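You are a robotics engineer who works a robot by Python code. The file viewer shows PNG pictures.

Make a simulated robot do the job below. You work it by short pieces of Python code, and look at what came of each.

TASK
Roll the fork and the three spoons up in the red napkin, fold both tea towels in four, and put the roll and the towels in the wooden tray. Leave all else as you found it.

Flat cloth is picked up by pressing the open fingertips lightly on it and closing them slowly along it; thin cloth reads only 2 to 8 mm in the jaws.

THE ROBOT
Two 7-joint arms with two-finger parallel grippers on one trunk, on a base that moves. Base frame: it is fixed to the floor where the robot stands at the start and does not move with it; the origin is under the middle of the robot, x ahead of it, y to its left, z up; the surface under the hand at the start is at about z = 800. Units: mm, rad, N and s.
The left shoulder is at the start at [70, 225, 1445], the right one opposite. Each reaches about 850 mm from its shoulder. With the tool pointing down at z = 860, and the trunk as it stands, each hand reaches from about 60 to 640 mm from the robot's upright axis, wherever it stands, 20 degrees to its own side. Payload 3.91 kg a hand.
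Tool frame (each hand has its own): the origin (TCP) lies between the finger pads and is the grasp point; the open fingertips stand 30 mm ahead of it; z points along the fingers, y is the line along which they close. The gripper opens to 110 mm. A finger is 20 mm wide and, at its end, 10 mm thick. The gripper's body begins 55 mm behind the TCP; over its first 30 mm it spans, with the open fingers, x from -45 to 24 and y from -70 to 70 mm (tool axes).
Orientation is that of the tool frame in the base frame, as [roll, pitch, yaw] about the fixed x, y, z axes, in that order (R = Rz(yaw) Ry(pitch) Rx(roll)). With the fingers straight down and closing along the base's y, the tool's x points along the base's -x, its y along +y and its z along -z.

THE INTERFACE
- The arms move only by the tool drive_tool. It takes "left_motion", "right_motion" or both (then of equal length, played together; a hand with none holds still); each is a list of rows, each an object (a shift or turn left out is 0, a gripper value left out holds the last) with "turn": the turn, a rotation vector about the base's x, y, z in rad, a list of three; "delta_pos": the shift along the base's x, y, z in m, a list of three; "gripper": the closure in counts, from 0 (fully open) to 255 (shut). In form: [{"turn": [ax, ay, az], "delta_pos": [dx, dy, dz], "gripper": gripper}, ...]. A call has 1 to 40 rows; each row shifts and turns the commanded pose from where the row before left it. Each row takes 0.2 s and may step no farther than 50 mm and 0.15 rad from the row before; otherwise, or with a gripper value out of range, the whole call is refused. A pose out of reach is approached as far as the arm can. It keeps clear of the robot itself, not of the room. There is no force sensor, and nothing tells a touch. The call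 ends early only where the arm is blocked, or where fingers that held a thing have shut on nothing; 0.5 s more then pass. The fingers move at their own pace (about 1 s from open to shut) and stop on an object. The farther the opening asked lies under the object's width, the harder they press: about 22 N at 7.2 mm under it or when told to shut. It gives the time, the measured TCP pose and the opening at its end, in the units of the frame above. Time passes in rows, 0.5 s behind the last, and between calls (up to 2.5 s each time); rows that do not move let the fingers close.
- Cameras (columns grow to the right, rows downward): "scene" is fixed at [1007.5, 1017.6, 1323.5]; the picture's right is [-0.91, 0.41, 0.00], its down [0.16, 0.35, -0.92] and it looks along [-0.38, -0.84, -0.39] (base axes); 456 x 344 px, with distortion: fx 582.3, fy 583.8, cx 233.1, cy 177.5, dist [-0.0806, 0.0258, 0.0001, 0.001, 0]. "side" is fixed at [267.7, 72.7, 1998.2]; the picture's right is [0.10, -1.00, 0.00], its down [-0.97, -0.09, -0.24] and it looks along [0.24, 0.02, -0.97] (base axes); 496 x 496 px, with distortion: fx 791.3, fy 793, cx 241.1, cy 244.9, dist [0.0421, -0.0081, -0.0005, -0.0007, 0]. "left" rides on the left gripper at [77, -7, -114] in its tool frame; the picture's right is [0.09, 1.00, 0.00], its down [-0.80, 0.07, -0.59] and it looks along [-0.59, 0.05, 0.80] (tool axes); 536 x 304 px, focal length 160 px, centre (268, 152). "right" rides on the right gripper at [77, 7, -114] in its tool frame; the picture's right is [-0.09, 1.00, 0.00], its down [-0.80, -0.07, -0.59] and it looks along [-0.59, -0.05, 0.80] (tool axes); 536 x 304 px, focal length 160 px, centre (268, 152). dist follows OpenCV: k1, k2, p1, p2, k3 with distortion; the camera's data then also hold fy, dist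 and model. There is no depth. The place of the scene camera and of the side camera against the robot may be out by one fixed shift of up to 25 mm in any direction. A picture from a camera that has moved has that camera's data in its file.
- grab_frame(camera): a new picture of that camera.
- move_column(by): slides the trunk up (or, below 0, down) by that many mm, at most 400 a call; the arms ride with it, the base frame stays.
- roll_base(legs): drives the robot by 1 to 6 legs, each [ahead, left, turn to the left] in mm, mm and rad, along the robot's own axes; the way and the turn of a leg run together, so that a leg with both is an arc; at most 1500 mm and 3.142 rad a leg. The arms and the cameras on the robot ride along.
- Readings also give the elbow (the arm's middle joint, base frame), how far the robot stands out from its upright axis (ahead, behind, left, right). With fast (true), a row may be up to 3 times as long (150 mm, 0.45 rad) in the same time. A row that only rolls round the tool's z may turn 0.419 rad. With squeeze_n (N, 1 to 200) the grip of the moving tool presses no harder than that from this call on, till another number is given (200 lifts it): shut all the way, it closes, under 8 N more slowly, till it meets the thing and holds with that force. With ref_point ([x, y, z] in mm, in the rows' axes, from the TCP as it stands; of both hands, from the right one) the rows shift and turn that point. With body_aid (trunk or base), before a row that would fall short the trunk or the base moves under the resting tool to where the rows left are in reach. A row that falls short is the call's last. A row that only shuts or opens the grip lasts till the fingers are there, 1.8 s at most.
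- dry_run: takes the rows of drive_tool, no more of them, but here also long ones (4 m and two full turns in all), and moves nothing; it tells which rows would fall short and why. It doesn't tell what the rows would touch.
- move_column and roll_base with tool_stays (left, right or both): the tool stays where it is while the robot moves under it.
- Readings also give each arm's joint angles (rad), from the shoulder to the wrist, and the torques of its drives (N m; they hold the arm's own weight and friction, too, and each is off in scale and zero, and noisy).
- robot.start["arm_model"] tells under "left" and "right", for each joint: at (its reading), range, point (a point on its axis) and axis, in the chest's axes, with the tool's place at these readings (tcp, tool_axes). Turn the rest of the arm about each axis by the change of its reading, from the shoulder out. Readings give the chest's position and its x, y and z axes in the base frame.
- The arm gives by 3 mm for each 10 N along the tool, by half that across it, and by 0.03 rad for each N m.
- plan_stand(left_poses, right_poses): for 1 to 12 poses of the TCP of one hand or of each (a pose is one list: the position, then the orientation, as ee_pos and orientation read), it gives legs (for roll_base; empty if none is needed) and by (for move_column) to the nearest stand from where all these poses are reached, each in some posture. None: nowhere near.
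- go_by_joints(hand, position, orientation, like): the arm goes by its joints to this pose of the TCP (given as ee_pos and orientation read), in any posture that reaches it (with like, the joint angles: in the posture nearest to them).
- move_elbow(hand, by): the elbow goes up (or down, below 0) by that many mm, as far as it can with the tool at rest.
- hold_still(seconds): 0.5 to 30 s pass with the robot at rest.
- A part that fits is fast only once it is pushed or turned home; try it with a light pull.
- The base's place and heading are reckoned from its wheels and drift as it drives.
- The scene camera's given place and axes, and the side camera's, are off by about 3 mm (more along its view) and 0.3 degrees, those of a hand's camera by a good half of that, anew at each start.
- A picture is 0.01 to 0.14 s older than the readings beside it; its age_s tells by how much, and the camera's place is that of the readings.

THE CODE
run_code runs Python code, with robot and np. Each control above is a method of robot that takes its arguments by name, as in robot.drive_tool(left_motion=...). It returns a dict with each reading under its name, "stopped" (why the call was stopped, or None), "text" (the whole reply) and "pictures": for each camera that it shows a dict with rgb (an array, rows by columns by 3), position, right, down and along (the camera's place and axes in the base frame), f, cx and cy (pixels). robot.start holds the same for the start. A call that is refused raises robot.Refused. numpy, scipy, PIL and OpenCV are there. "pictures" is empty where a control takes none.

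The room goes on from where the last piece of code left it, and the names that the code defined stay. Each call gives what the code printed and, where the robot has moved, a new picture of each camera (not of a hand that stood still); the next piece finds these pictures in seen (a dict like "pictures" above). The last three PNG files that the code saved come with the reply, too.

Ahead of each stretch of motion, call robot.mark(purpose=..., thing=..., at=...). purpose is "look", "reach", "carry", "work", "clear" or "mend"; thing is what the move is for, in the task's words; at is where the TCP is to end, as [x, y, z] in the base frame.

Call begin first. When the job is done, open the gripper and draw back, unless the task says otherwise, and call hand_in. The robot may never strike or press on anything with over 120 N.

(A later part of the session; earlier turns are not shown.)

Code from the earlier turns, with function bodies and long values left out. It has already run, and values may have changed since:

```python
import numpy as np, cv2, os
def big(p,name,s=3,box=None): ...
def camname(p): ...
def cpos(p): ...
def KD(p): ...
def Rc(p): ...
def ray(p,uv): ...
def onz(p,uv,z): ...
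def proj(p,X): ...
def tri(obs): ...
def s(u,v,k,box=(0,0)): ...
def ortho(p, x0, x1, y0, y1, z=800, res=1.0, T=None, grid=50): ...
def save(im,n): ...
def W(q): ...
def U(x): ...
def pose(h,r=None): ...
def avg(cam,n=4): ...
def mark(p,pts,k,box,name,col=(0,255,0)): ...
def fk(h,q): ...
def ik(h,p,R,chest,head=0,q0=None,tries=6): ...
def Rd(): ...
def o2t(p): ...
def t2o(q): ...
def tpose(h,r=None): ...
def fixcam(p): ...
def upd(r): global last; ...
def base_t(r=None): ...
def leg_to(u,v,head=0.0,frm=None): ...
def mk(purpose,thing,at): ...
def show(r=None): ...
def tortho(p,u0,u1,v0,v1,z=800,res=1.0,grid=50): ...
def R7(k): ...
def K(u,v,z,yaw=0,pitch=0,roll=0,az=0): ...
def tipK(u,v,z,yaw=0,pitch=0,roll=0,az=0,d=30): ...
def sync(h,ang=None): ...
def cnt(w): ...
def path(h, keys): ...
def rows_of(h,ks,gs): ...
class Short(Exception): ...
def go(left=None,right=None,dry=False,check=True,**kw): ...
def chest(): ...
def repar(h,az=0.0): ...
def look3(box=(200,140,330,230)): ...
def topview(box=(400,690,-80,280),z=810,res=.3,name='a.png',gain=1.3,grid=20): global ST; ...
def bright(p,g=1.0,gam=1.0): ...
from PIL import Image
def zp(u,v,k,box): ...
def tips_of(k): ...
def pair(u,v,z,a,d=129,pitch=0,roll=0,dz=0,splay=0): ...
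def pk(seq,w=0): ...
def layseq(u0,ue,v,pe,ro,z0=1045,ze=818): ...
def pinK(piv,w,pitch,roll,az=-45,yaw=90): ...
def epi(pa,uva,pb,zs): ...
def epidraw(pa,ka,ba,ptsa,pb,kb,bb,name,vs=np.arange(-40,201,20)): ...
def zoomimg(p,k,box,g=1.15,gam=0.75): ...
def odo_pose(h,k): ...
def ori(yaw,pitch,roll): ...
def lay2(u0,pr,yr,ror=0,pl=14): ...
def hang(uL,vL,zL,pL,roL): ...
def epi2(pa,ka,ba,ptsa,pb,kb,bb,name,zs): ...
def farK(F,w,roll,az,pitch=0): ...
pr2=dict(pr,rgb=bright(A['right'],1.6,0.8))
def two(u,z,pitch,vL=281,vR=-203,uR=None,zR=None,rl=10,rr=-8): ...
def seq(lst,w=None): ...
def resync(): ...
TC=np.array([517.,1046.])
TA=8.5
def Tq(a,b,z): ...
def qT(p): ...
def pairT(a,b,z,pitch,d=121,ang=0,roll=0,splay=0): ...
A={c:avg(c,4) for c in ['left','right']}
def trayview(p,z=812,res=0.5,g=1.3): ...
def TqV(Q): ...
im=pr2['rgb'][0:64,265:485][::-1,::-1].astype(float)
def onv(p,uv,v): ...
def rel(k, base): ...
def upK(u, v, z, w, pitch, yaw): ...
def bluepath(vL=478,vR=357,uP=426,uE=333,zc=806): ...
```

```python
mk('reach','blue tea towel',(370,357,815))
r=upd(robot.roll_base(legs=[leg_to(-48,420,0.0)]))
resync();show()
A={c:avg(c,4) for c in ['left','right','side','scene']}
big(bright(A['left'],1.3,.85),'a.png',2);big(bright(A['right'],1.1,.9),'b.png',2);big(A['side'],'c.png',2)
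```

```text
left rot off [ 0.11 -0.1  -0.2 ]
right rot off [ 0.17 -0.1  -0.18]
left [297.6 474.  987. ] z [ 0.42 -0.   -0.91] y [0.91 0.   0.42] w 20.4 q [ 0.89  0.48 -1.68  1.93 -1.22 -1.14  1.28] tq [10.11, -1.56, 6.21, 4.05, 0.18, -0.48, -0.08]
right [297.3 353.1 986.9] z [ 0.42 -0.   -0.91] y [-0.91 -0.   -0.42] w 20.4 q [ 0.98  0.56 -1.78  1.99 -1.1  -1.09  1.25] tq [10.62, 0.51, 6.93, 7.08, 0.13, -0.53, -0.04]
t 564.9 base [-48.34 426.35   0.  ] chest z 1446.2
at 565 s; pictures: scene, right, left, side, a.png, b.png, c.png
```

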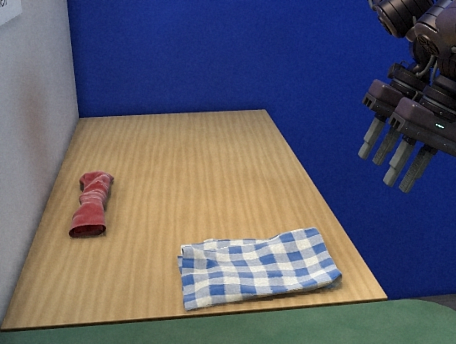

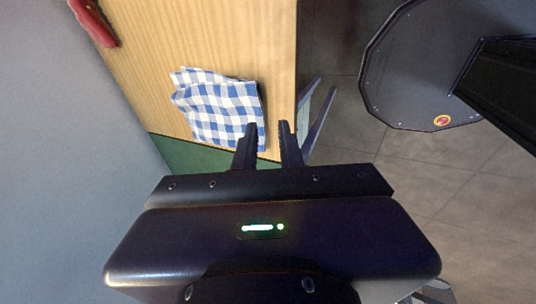

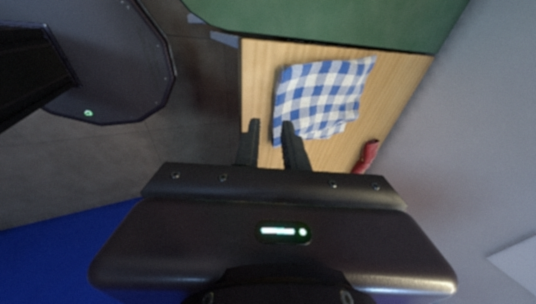

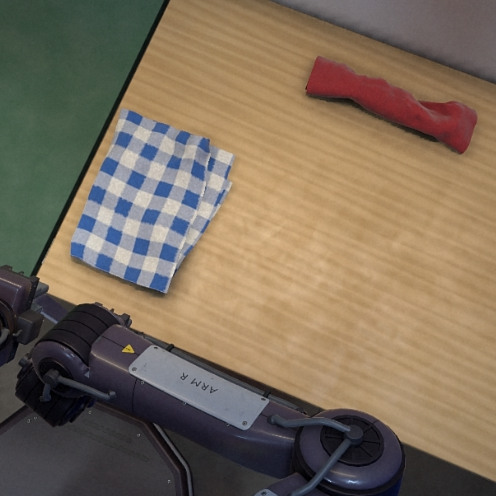

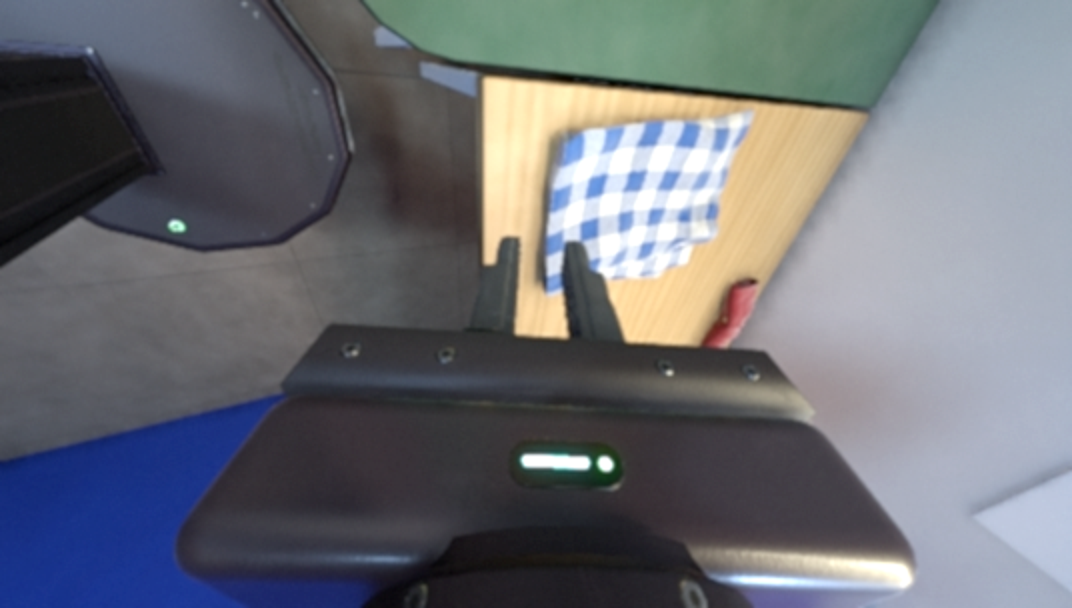

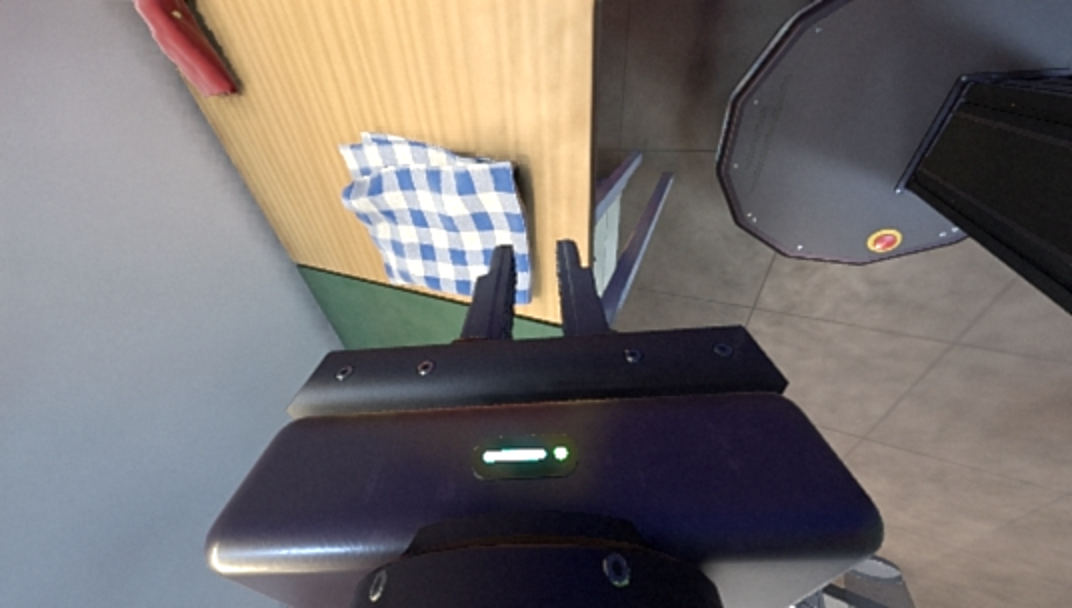

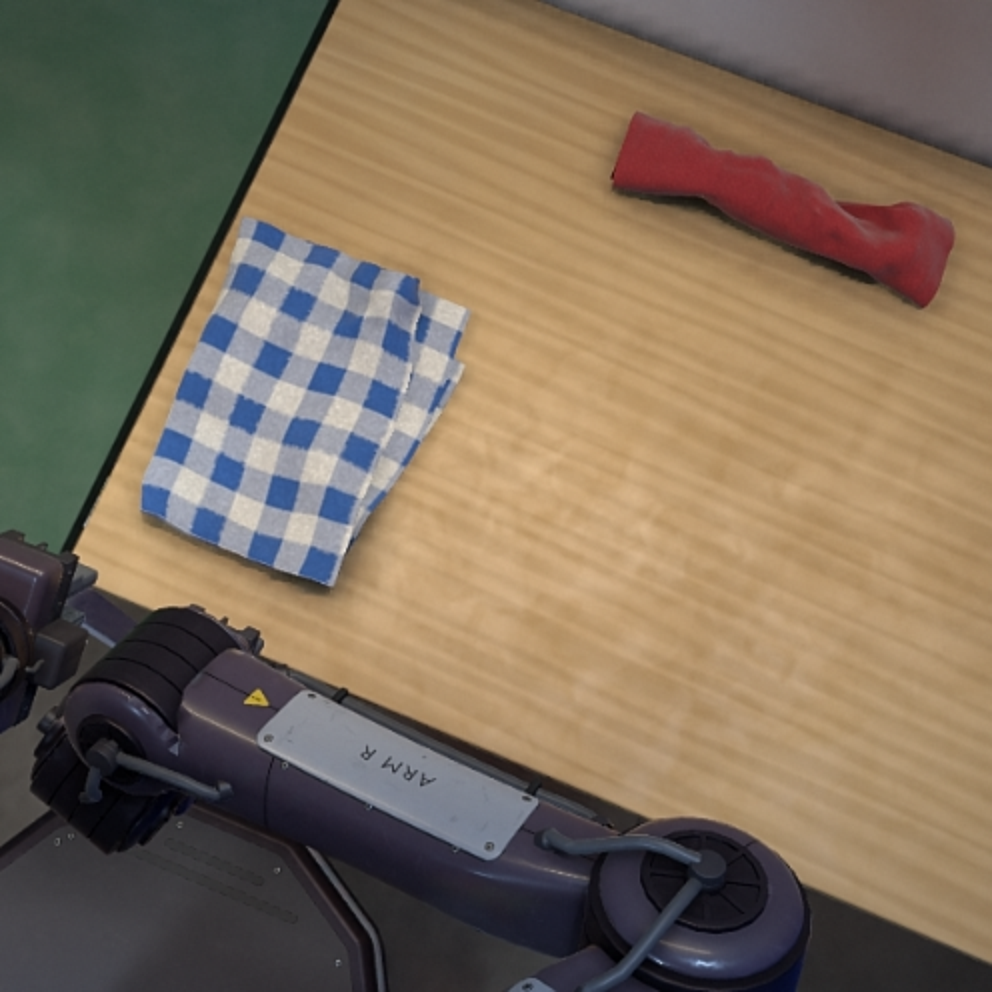

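```python
pl=fixcam(A['left']);pr=fixcam(A['right'])
save(np.hstack([bright(tortho(A['left'],260,680,280,580,z=800,res=.5,grid=20),1.1,.9),bright(tortho(A['right'],260,680,280,580,z=800,res=.5,grid=20),1.0,.9)]),'a.png')
big(bright(pr,1.2,.8),'b.png',8,box=(225,60,350,175))
for n,(a,b) in {'spineR':((548,293),(513,163)),'spineL':((570,132),(530,302))}.items():
    r=tri([(pl,s(*a,2)),(pr,s(*b,2))]);print(n,U(r[0]).round(1),r[1])
print('feet',U(onz(pr,s(640,155,2),0)).round(0),U(onz(pr,s(668,175,2),0)).round(0),U(onz(pl,s(420,68,2),0)).round(0),U(onz(pl,s(377,37,2),0)).round(0))
print('edge',[U(onz(pl,s(*q,2),800)).round(1) for q in [(483,80),(482,260)]],[U(onz(pr,s(*q,2),800)).round(1) for q in [(593,10),(589,230)]])
```

```text
spineR [399.6 342.9 821.2] [array([-1.1, -0.1]), array([-1.5,  0.2])]
spineL [406.7 508.2 809.1] [array([-1.7, -0.2]), array([-1.2,  0.2])]
feet [420. 515.   0.] [331. 571.   0.] [409. 524.   0.] [314. 577.   0.]
edge [array([332.7, 540.3, 800. ]), array([330.2, 385. , 800. ])] [array([331. , 247.5, 800. ]), array([331.9, 408.7, 800. ])]
at 565 s; pictures: a.png, b.png
```

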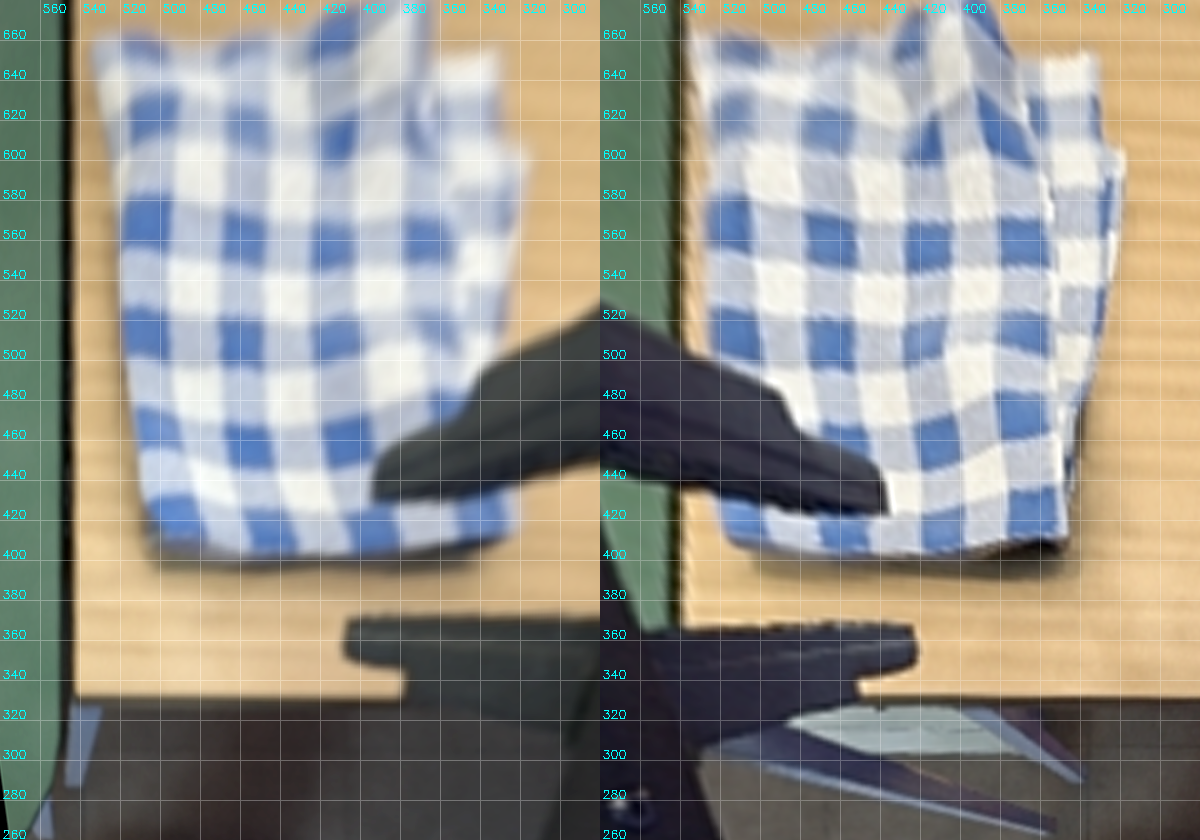

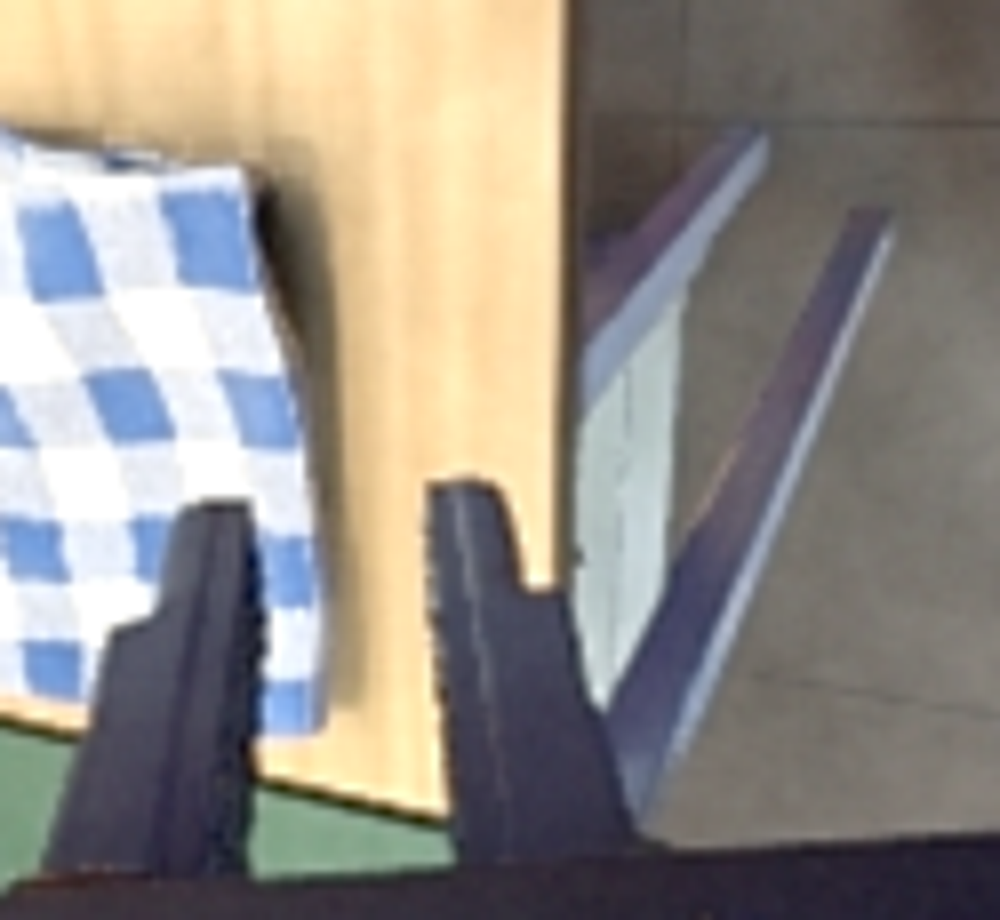

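```python
vL,vR=485,364
def bk(u,z,w,p): return upK(u,vL,z,w,p,-90),upK(u,vR,z,w,p,90)
mk('reach','blue tea towel',bk(427,803.6,108,17)[1][:3])
ks=[(6,bk(412,880,108,18)),(3,bk(425,838,108,17)),(4,bk(427,803.8,108,17))]
go([(n,k[0],108) for n,k in ks],[(n,k[1],108) for n,k in ks])
A={c:avg(c,4) for c in ['left','right','side','scene']}
big(bright(A['scene'],1.2,.9),'a.png',5,box=(170,170,420,330))
big(np.vstack([bright(A['left'],1.2,.85)[20:180,100:440],bright(A['right'],1.1,.85)[20:180,100:440]]),'b.png',3)
```

```text
left at [365.7 483.5 818.2] err [-0.9 -1.5  1.5] rot [ 0.2 -0.3 -0.1] w 107.7 q [ 0.86  0.31 -1.9   1.24 -0.56 -0.69  0.73] tq [12.93, -0.87, 5.72, 2.73, 0.33, -0.25, -0.07]
right at [366.6 363.3 818.3] err [-0.  -0.7  1.6] rot [ 0.1 -0.2 -0.1] w 108.0 q [ 0.88  0.3  -1.95  1.25 -0.56 -0.66  0.77] tq [11.53, -1.15, 5.59, 4.87, 0.42, -0.18, -0.07]
at 568 s; pictures: scene, right, left, side, a.png, b.png
```

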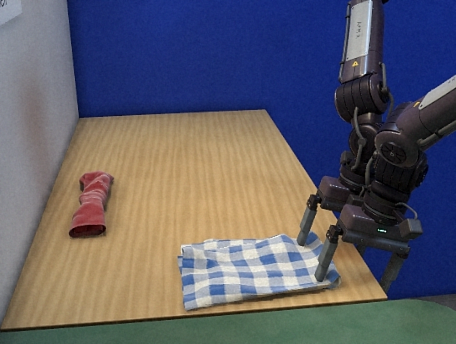

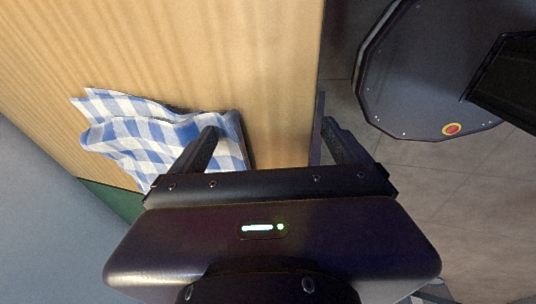

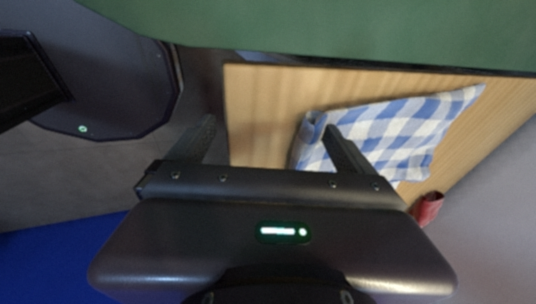

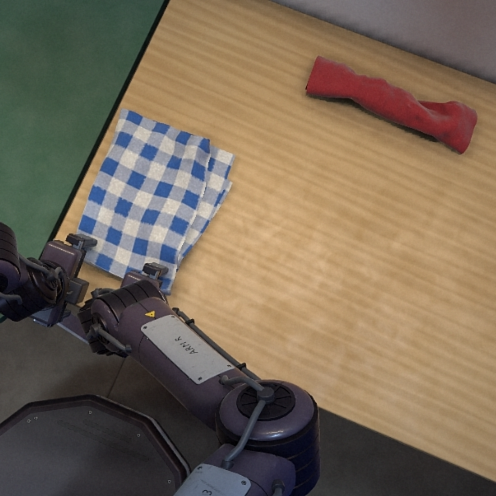

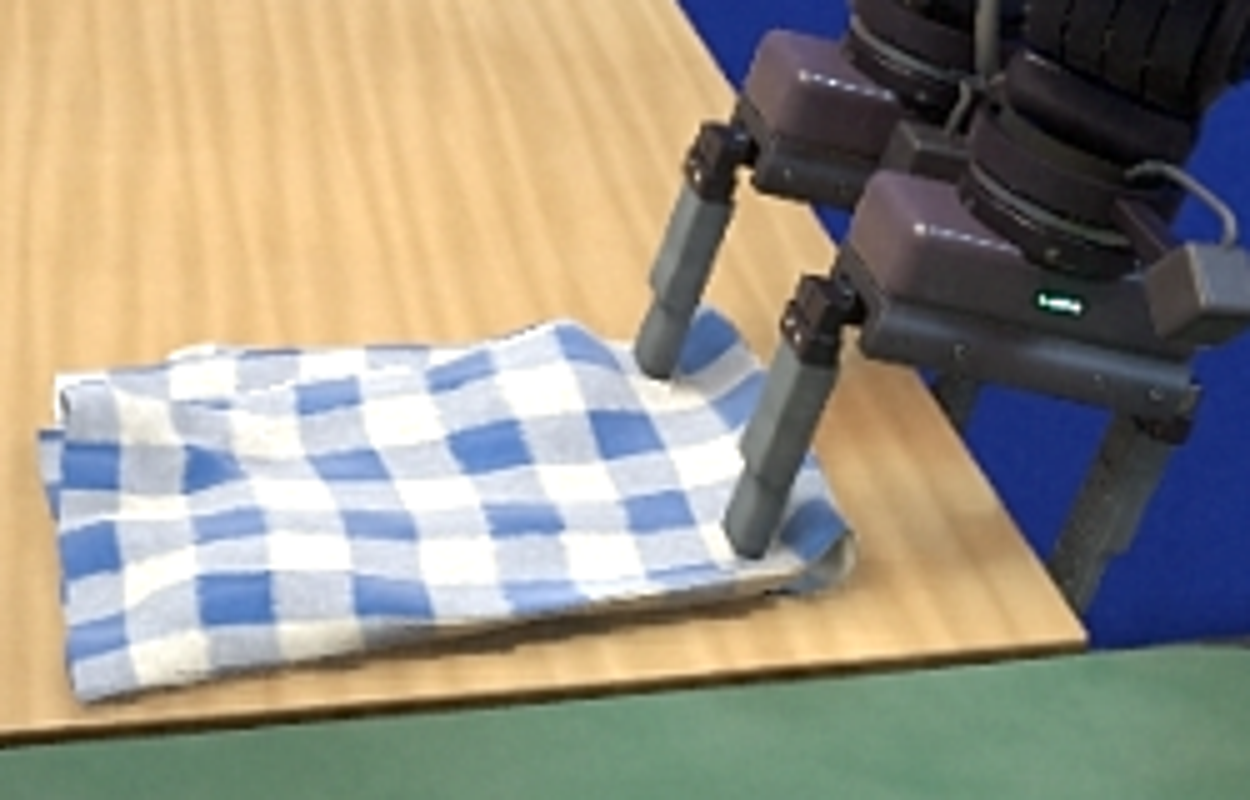

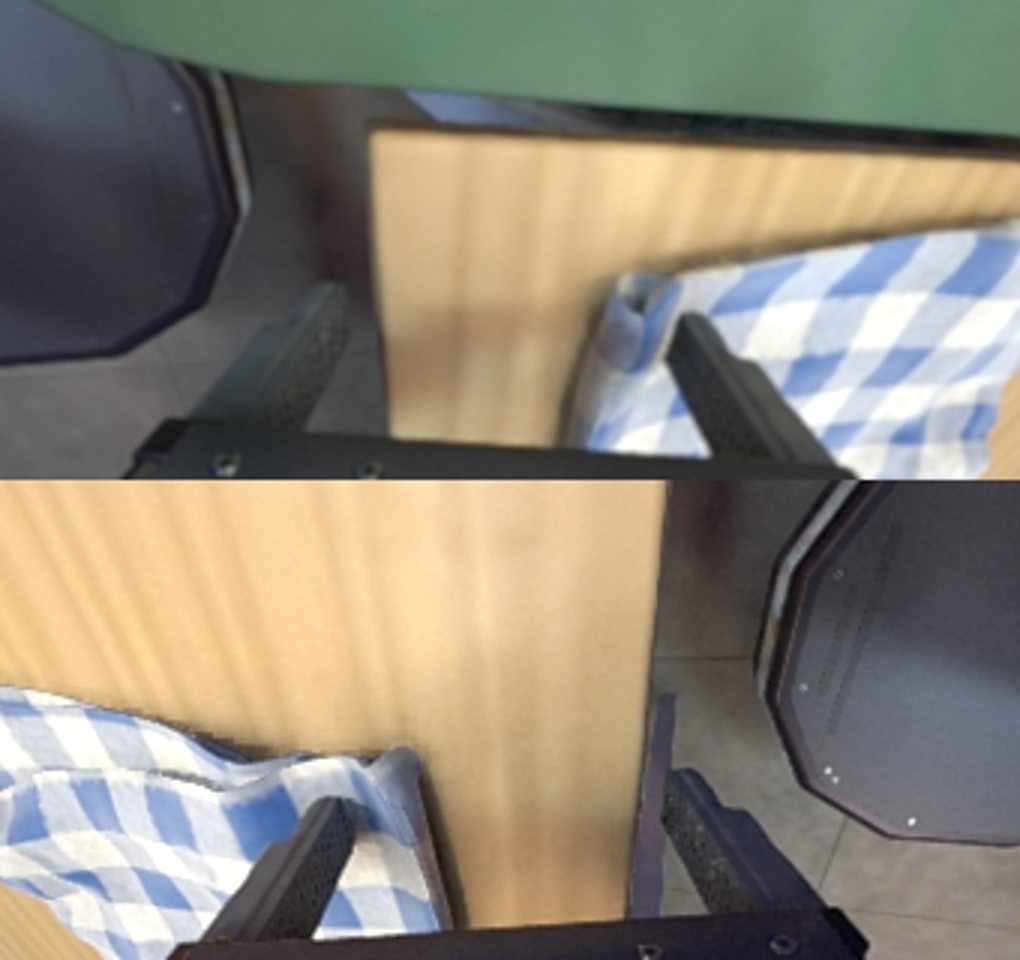

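```python
mk('work','blue tea towel',bk(336,803.8,108,50)[1][:3])
ks=[(5,bk(385,803.6,108,31)),(6,bk(337,803.6,108,50))]
go([(n,k[0]) for n,k in ks],[(n,k[1]) for n,k in ks])
A={c:avg(c,4) for c in ['left','right','side','scene']}
big(bright(A['scene'],1.2,.9),'a.png',5,box=(200,170,456,330))
big(np.vstack([bright(A['left'],1.2,.85)[20:180,100:440],bright(A['right'],1.1,.85)[20:180,100:440]]),'b.png',3)
```

```text
left at [279.7 485.  782.8] err [0.4 0.  1.3] rot [0.3 0.1 0.1] w 107.7 q [ 0.67  0.09 -2.56  1.11  0.5  -1.19  0.54] tq [7.75, -2.33, 2.58, 1.9, 0.88, -0.45, -0.06]
right at [279.1 363.4 782.8] err [-0.2 -0.6  1.3] rot [ 0.1 -0.3  0.1] w 108.0 q [ 0.67  0.09 -2.57  1.1   0.53 -1.18  0.52] tq [6.85, -1.75, 2.6, 4.62, 0.94, -0.21, -0.13]
at 572 s; pictures: scene, right, left, side, a.png, b.png
```

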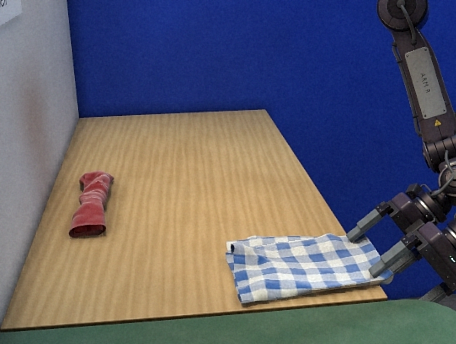

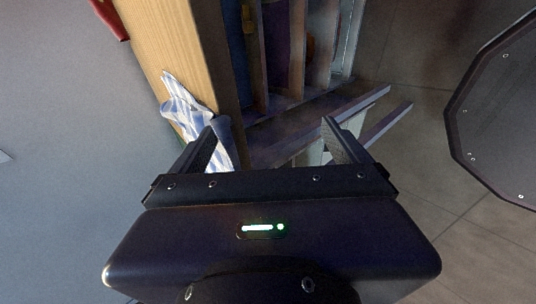

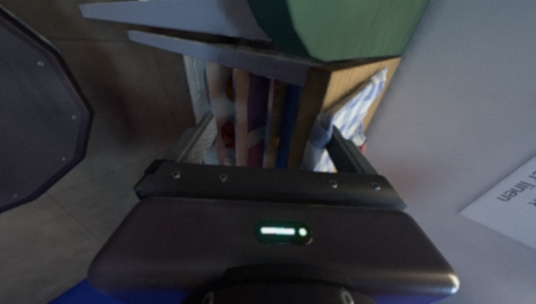

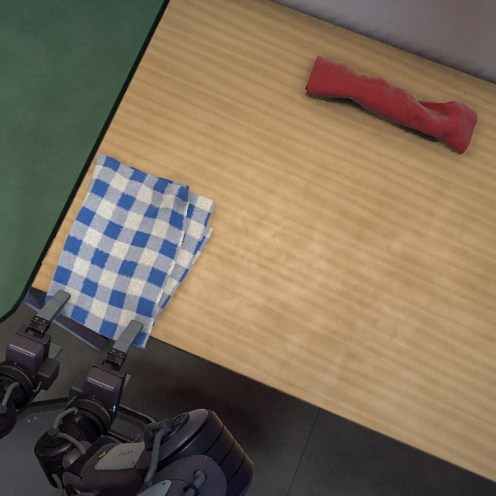

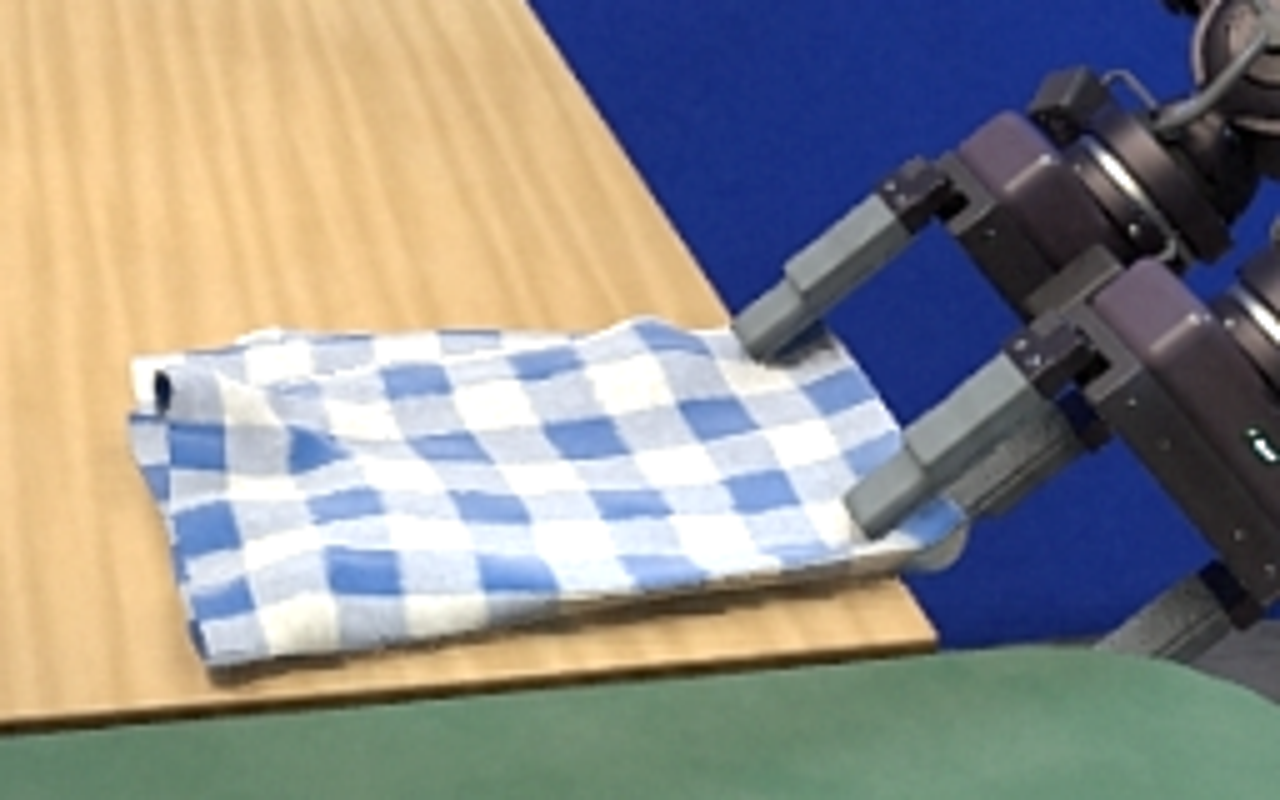

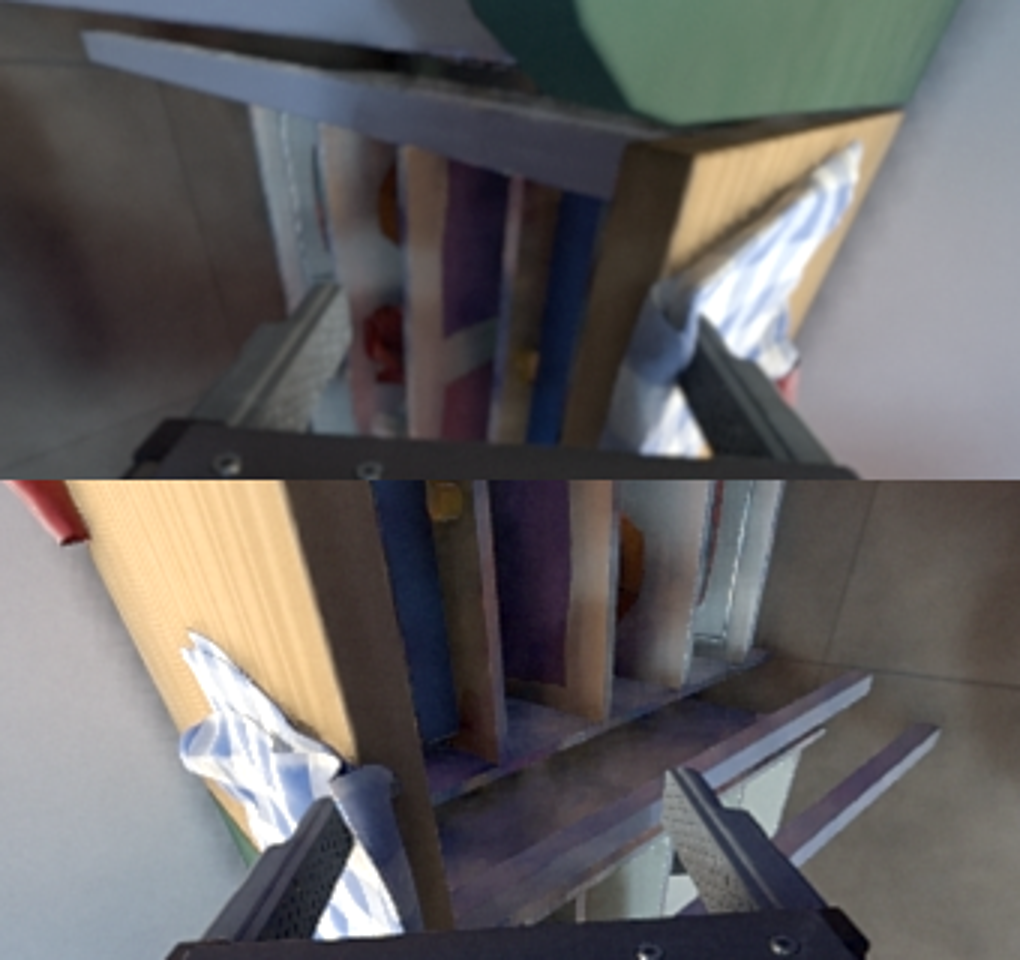

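```python
ks=[(5,bk(335,806,50,50),50),(5,bk(334,809,5,50),5)]
go([(n,k[0],(w,)) for n,k,w in ks]+[(1,None,0)],[(n,k[1],(w,)) for n,k,w in ks]+[(1,None,0)])
A={c:avg(c,4) for c in ['left','right','side','scene']}
big(bright(A['scene'],1.2,.9),'a.png',5,box=(200,170,456,330))
big(np.hstack([bright(A['left'],1.2,.85)[60:180,210:340],bright(A['right'],1.1,.85)[60:180,200:330]]),'b.png',5)
```

```text
left at [310.  484.9 827.5] err [ 0.6 -0.1  1.1] rot [0.3 0.  0.2] w 4.1 q [ 0.7   0.23 -2.38  1.27  0.75 -1.14  0.12] tq [7.15, -1.35, 2.76, 2.85, 0.75, 0.02, -0.12]
right at [309.4 363.5 827.9] err [-0.  -0.5  1.5] rot [0.3 0.  0.1] w 6.7 q [ 0.69  0.24 -2.38  1.27  0.78 -1.12  0.1 ] tq [7.99, -1.27, 3.69, 5.03, 1.32, -0.1, -0.12]
at 579 s; pictures: scene, right, left, side, a.png, b.png
```

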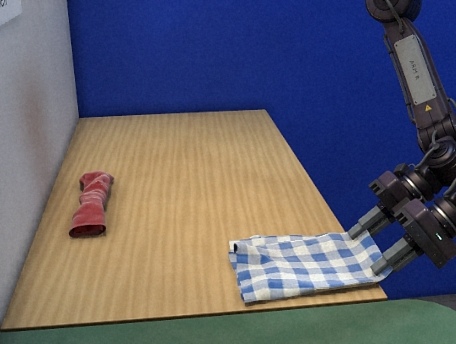

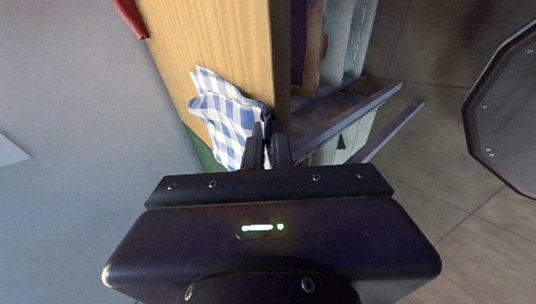

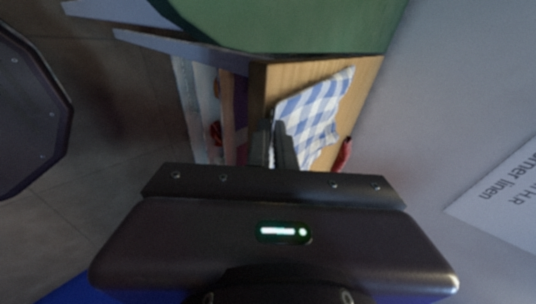

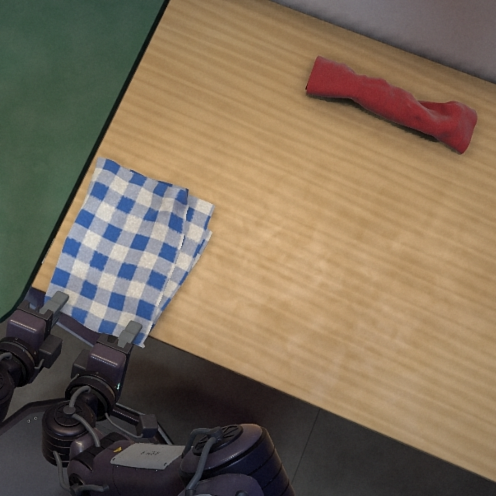

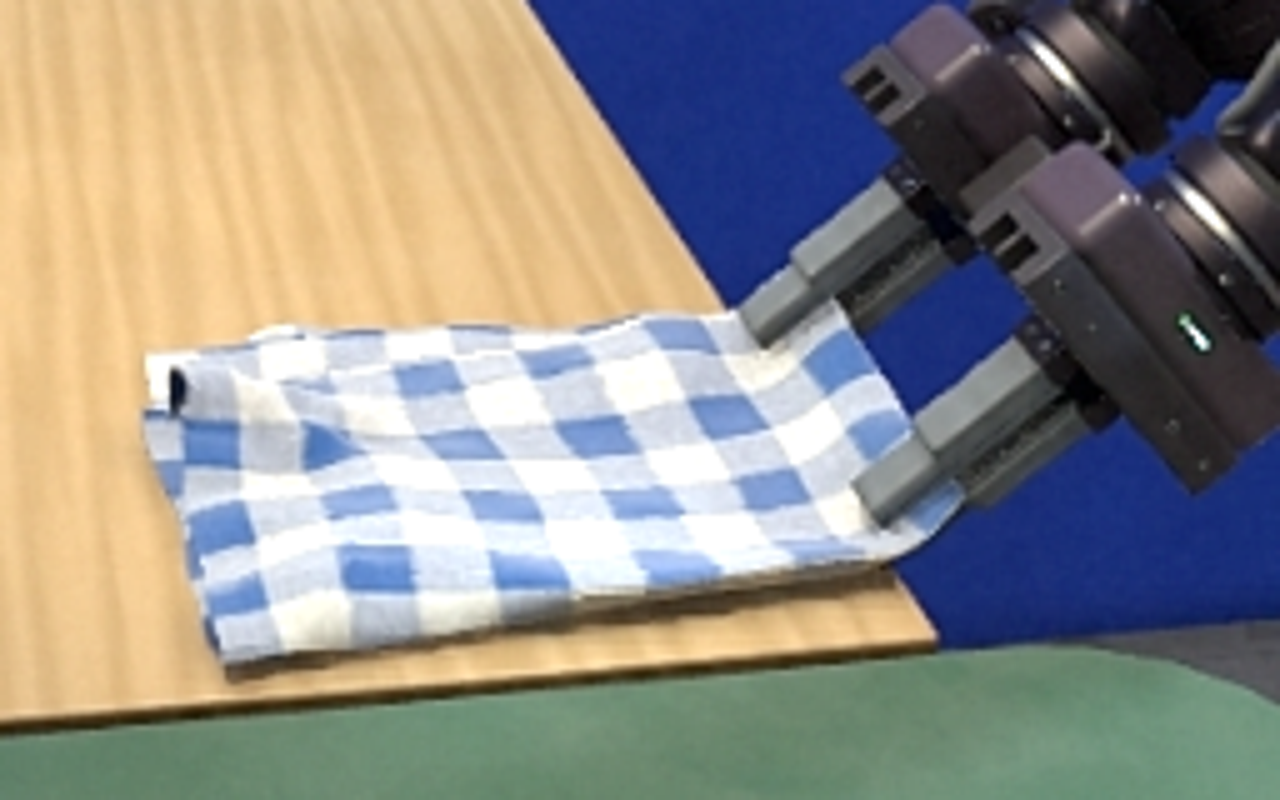

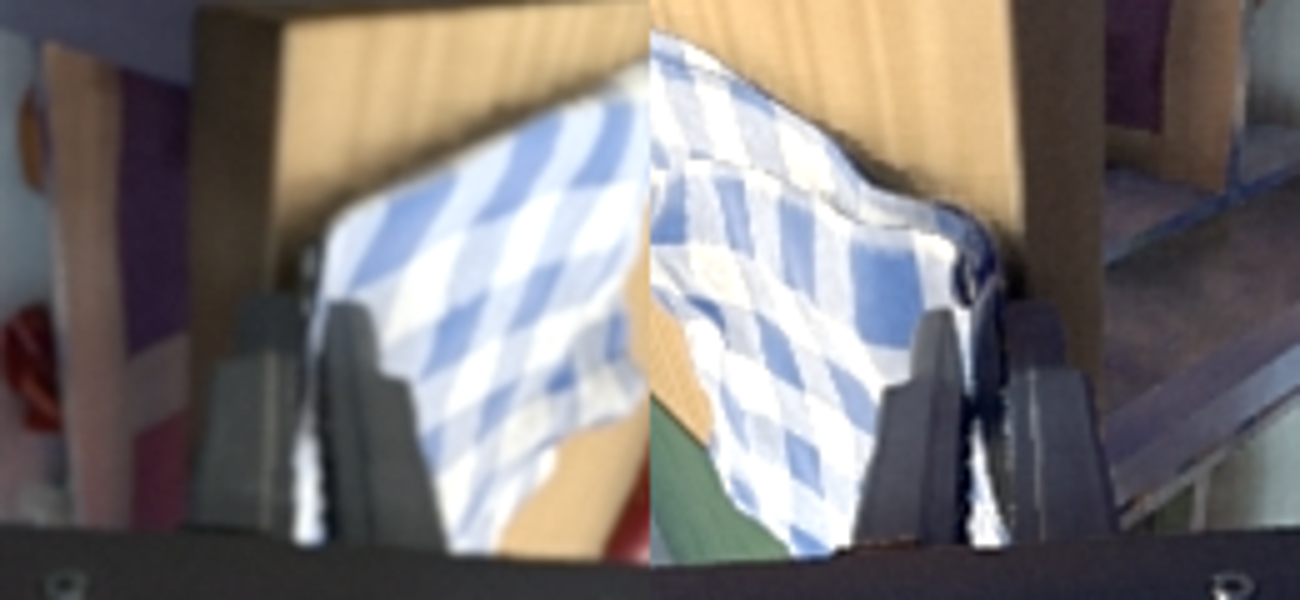

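```python
up=[(4,(345,865,46)),(5,(395,990,34)),(5,(445,1085,22)),(4,(465,1105,16))]
L=[(n,tipK(q[0],vL,q[1],-90,q[2])) for n,q in up];Rr=[(n,tipK(q[0],vR,q[1],90,q[2])) for n,q in up]
mk('carry','blue tea towel',Tq(-150,-80,860))
go(L,Rr)
A={c:avg(c,4) for c in ['left','right','side','scene']}
big(bright(A['scene'],1.2,.9),'a.png',4,box=(200,30,400,330))
big(np.hstack([bright(A['left'],1.2,.85)[30:180,200:340],bright(A['right'],1.3,.85)[30:180,210:350]]),'b.png',5)
big(bright(A['side'],1.2,.9),'c.png',4,box=(0,100,250,330))
```

```text
left at [ 457.3  485.3 1133.9] err [0.6 0.3 0.1] rot [0.2 0.2 0.1] w 4.1 q [ 0.23 -0.12 -0.29  1.83 -0.5  -1.85 -0.8 ] tq [11.33, -4.65, -0.14, 6.49, 0.24, 0.11, -0.15]
right at [ 457.4  363.5 1134.7] err [ 0.7 -0.5  0.9] rot [ 0.2 -0.2  0.2] w 5.9 q [ 0.23 -0.13 -0.27  1.83 -0.54 -1.85 -0.79] tq [11.3, -3.46, -0.41, 10.35, 0.24, 0.29, -0.02]
at 585 s; pictures: scene, right, left, side, a.png, b.png, c.png
```

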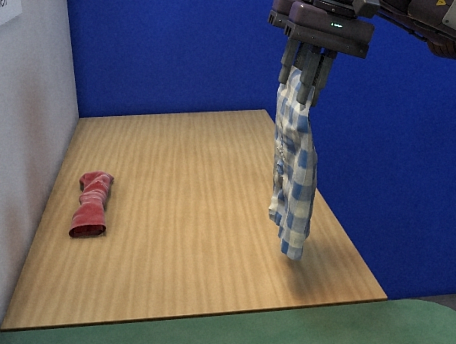

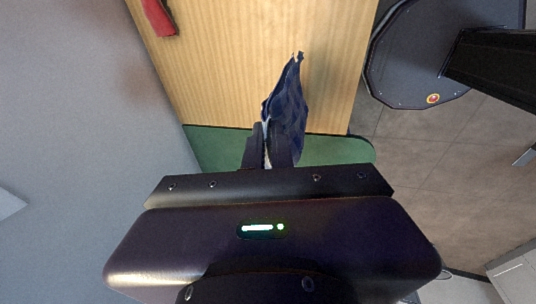

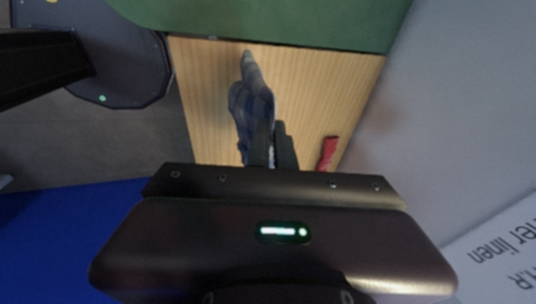

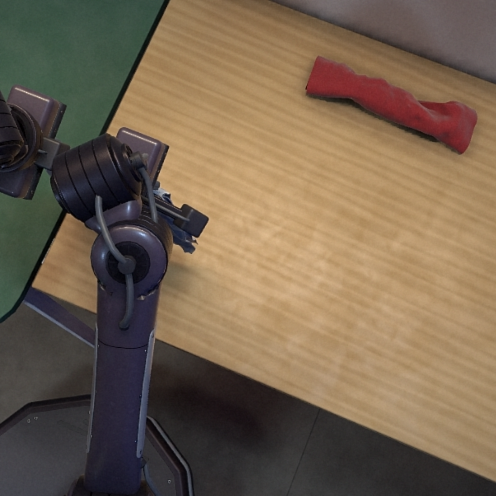

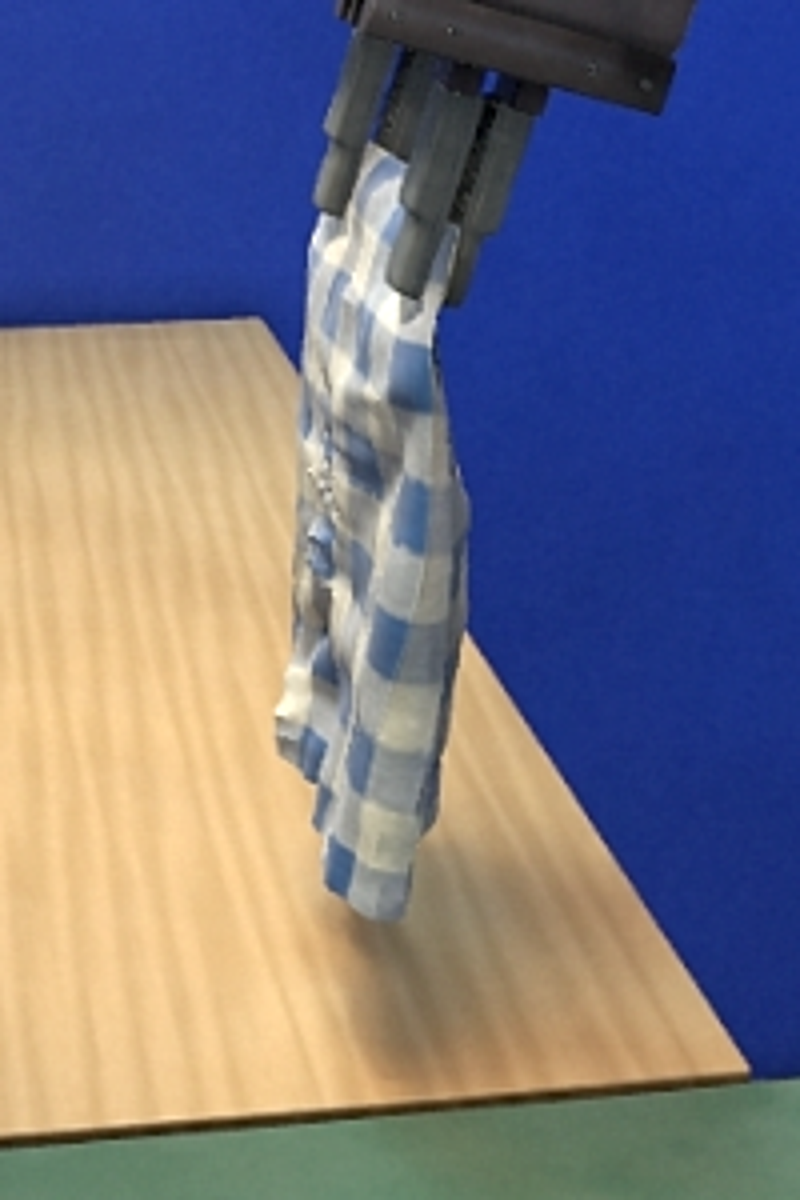

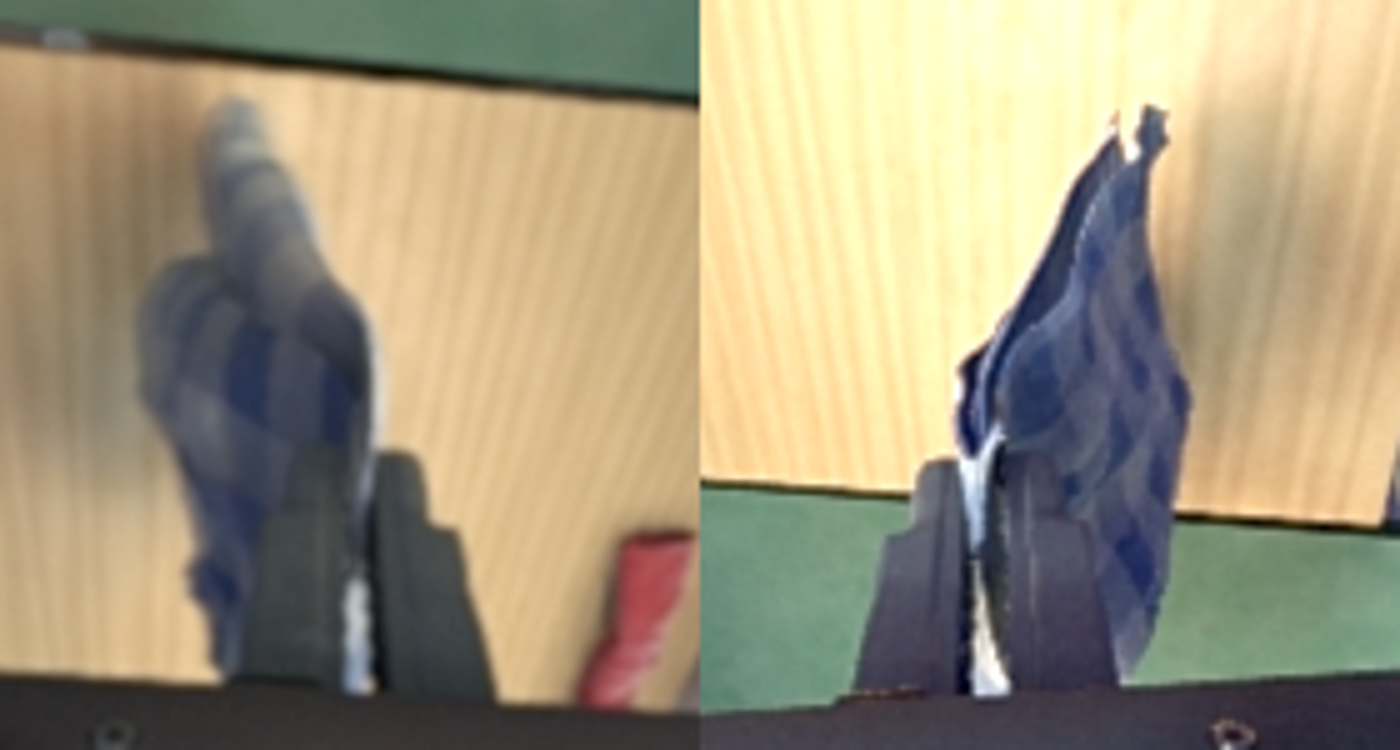

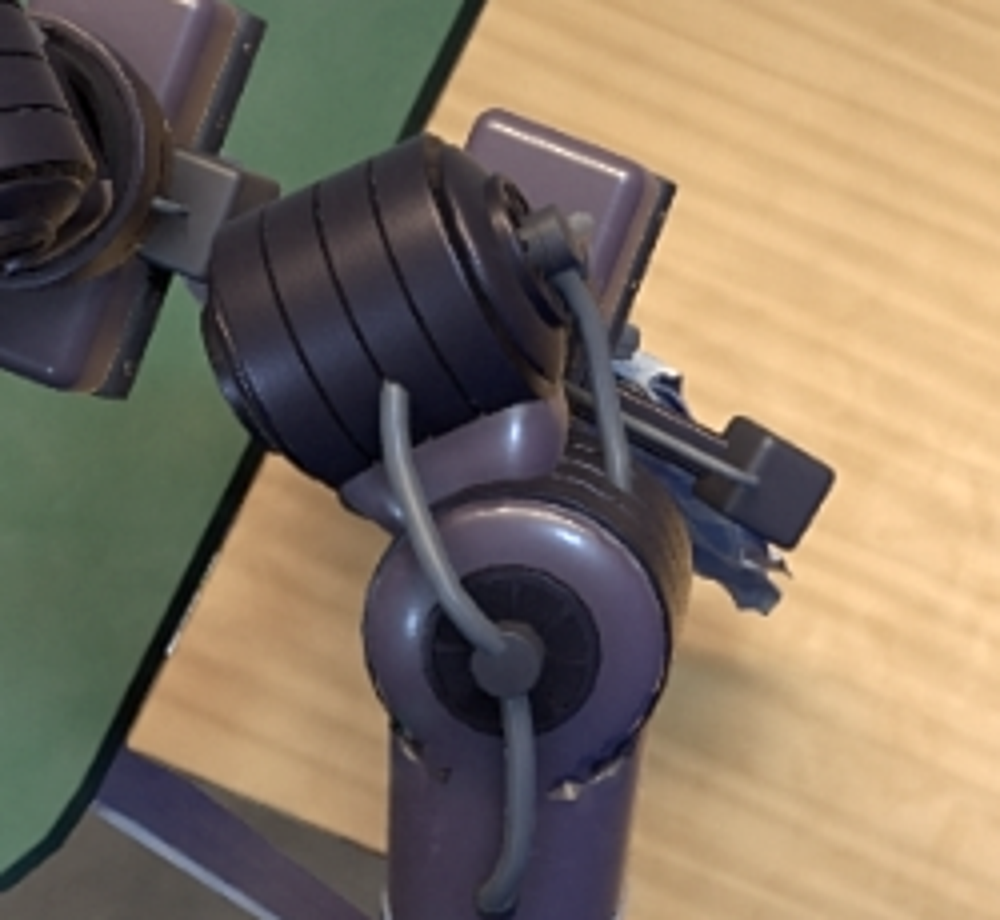

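```python
A={c:avg(c,8) for c in ['left','right','side','scene']}
pl=fixcam(A['left']);pr=fixcam(A['right']);off=np.array([2.5,10,0])
for z in (865,885):
    print(z,'far L',U(onz(pl,s(235,100,5,(200,30)),z)).round(0),'near L',U(onz(pl,s(185,258,5,(200,30)),z)).round(0),'R1',U(onz(pr,s(1117-700,112,5,(210,30)),z)).round(0),'R2',U(onz(pr,s(1155-700,105,5,(210,30)),z)).round(0))
def shift(p,d):
    q=dict(p);q['position']=np.array(p['position'])+W(d);return q
S_=shift(A['side'],off);C_=shift(A['scene'],off)
for n,o in {'R1':[(pr,s(417,112,5,(210,30))),(S_,s(790,575,4,(0,100)))],'R2':[(pr,s(455,105,5,(210,30))),(S_,s(765,612,4,(0,100)))],'farL':[(pl,s(235,100,5,(200,30))),(C_,s(385,920,4,(200,30)))],'nearL':[(pl,s(185,262,5,(200,30))),(C_,s(430,833,4,(200,30)))]}.items():
    r=tri(o);print(n,U(r[0]).round(0),np.round(r[1],1).tolist())
big(bright(A['scene'],1.3,.9),'a.png',8,box=(250,140,340,270))
big(bright(A['right'],2.0,.7),'b.png',10,box=(245,40,325,170))
```

```text
865 far L [485. 534. 865.] near L [463. 474. 865.] R1 [479. 321. 865.] R2 [464. 320. 865.]
885 far L [481. 535. 885.] near L [461. 478. 885.] R1 [476. 320. 885.] R2 [462. 318. 885.]
R1 [477. 322. 869.] [[0.5, 0.6], [1.0, -0.4]]
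R2 [460. 321. 881.] [[1.1, 1.7], [2.5, -0.6]]
farL [482. 535. 874.] [[-0.8, -0.4], [-1.0, -0.3]]
nearL [455. 478. 880.] [[-3.1, -1.5], [-4.2, -1.2]]
at 585 s; pictures: a.png, b.png
```

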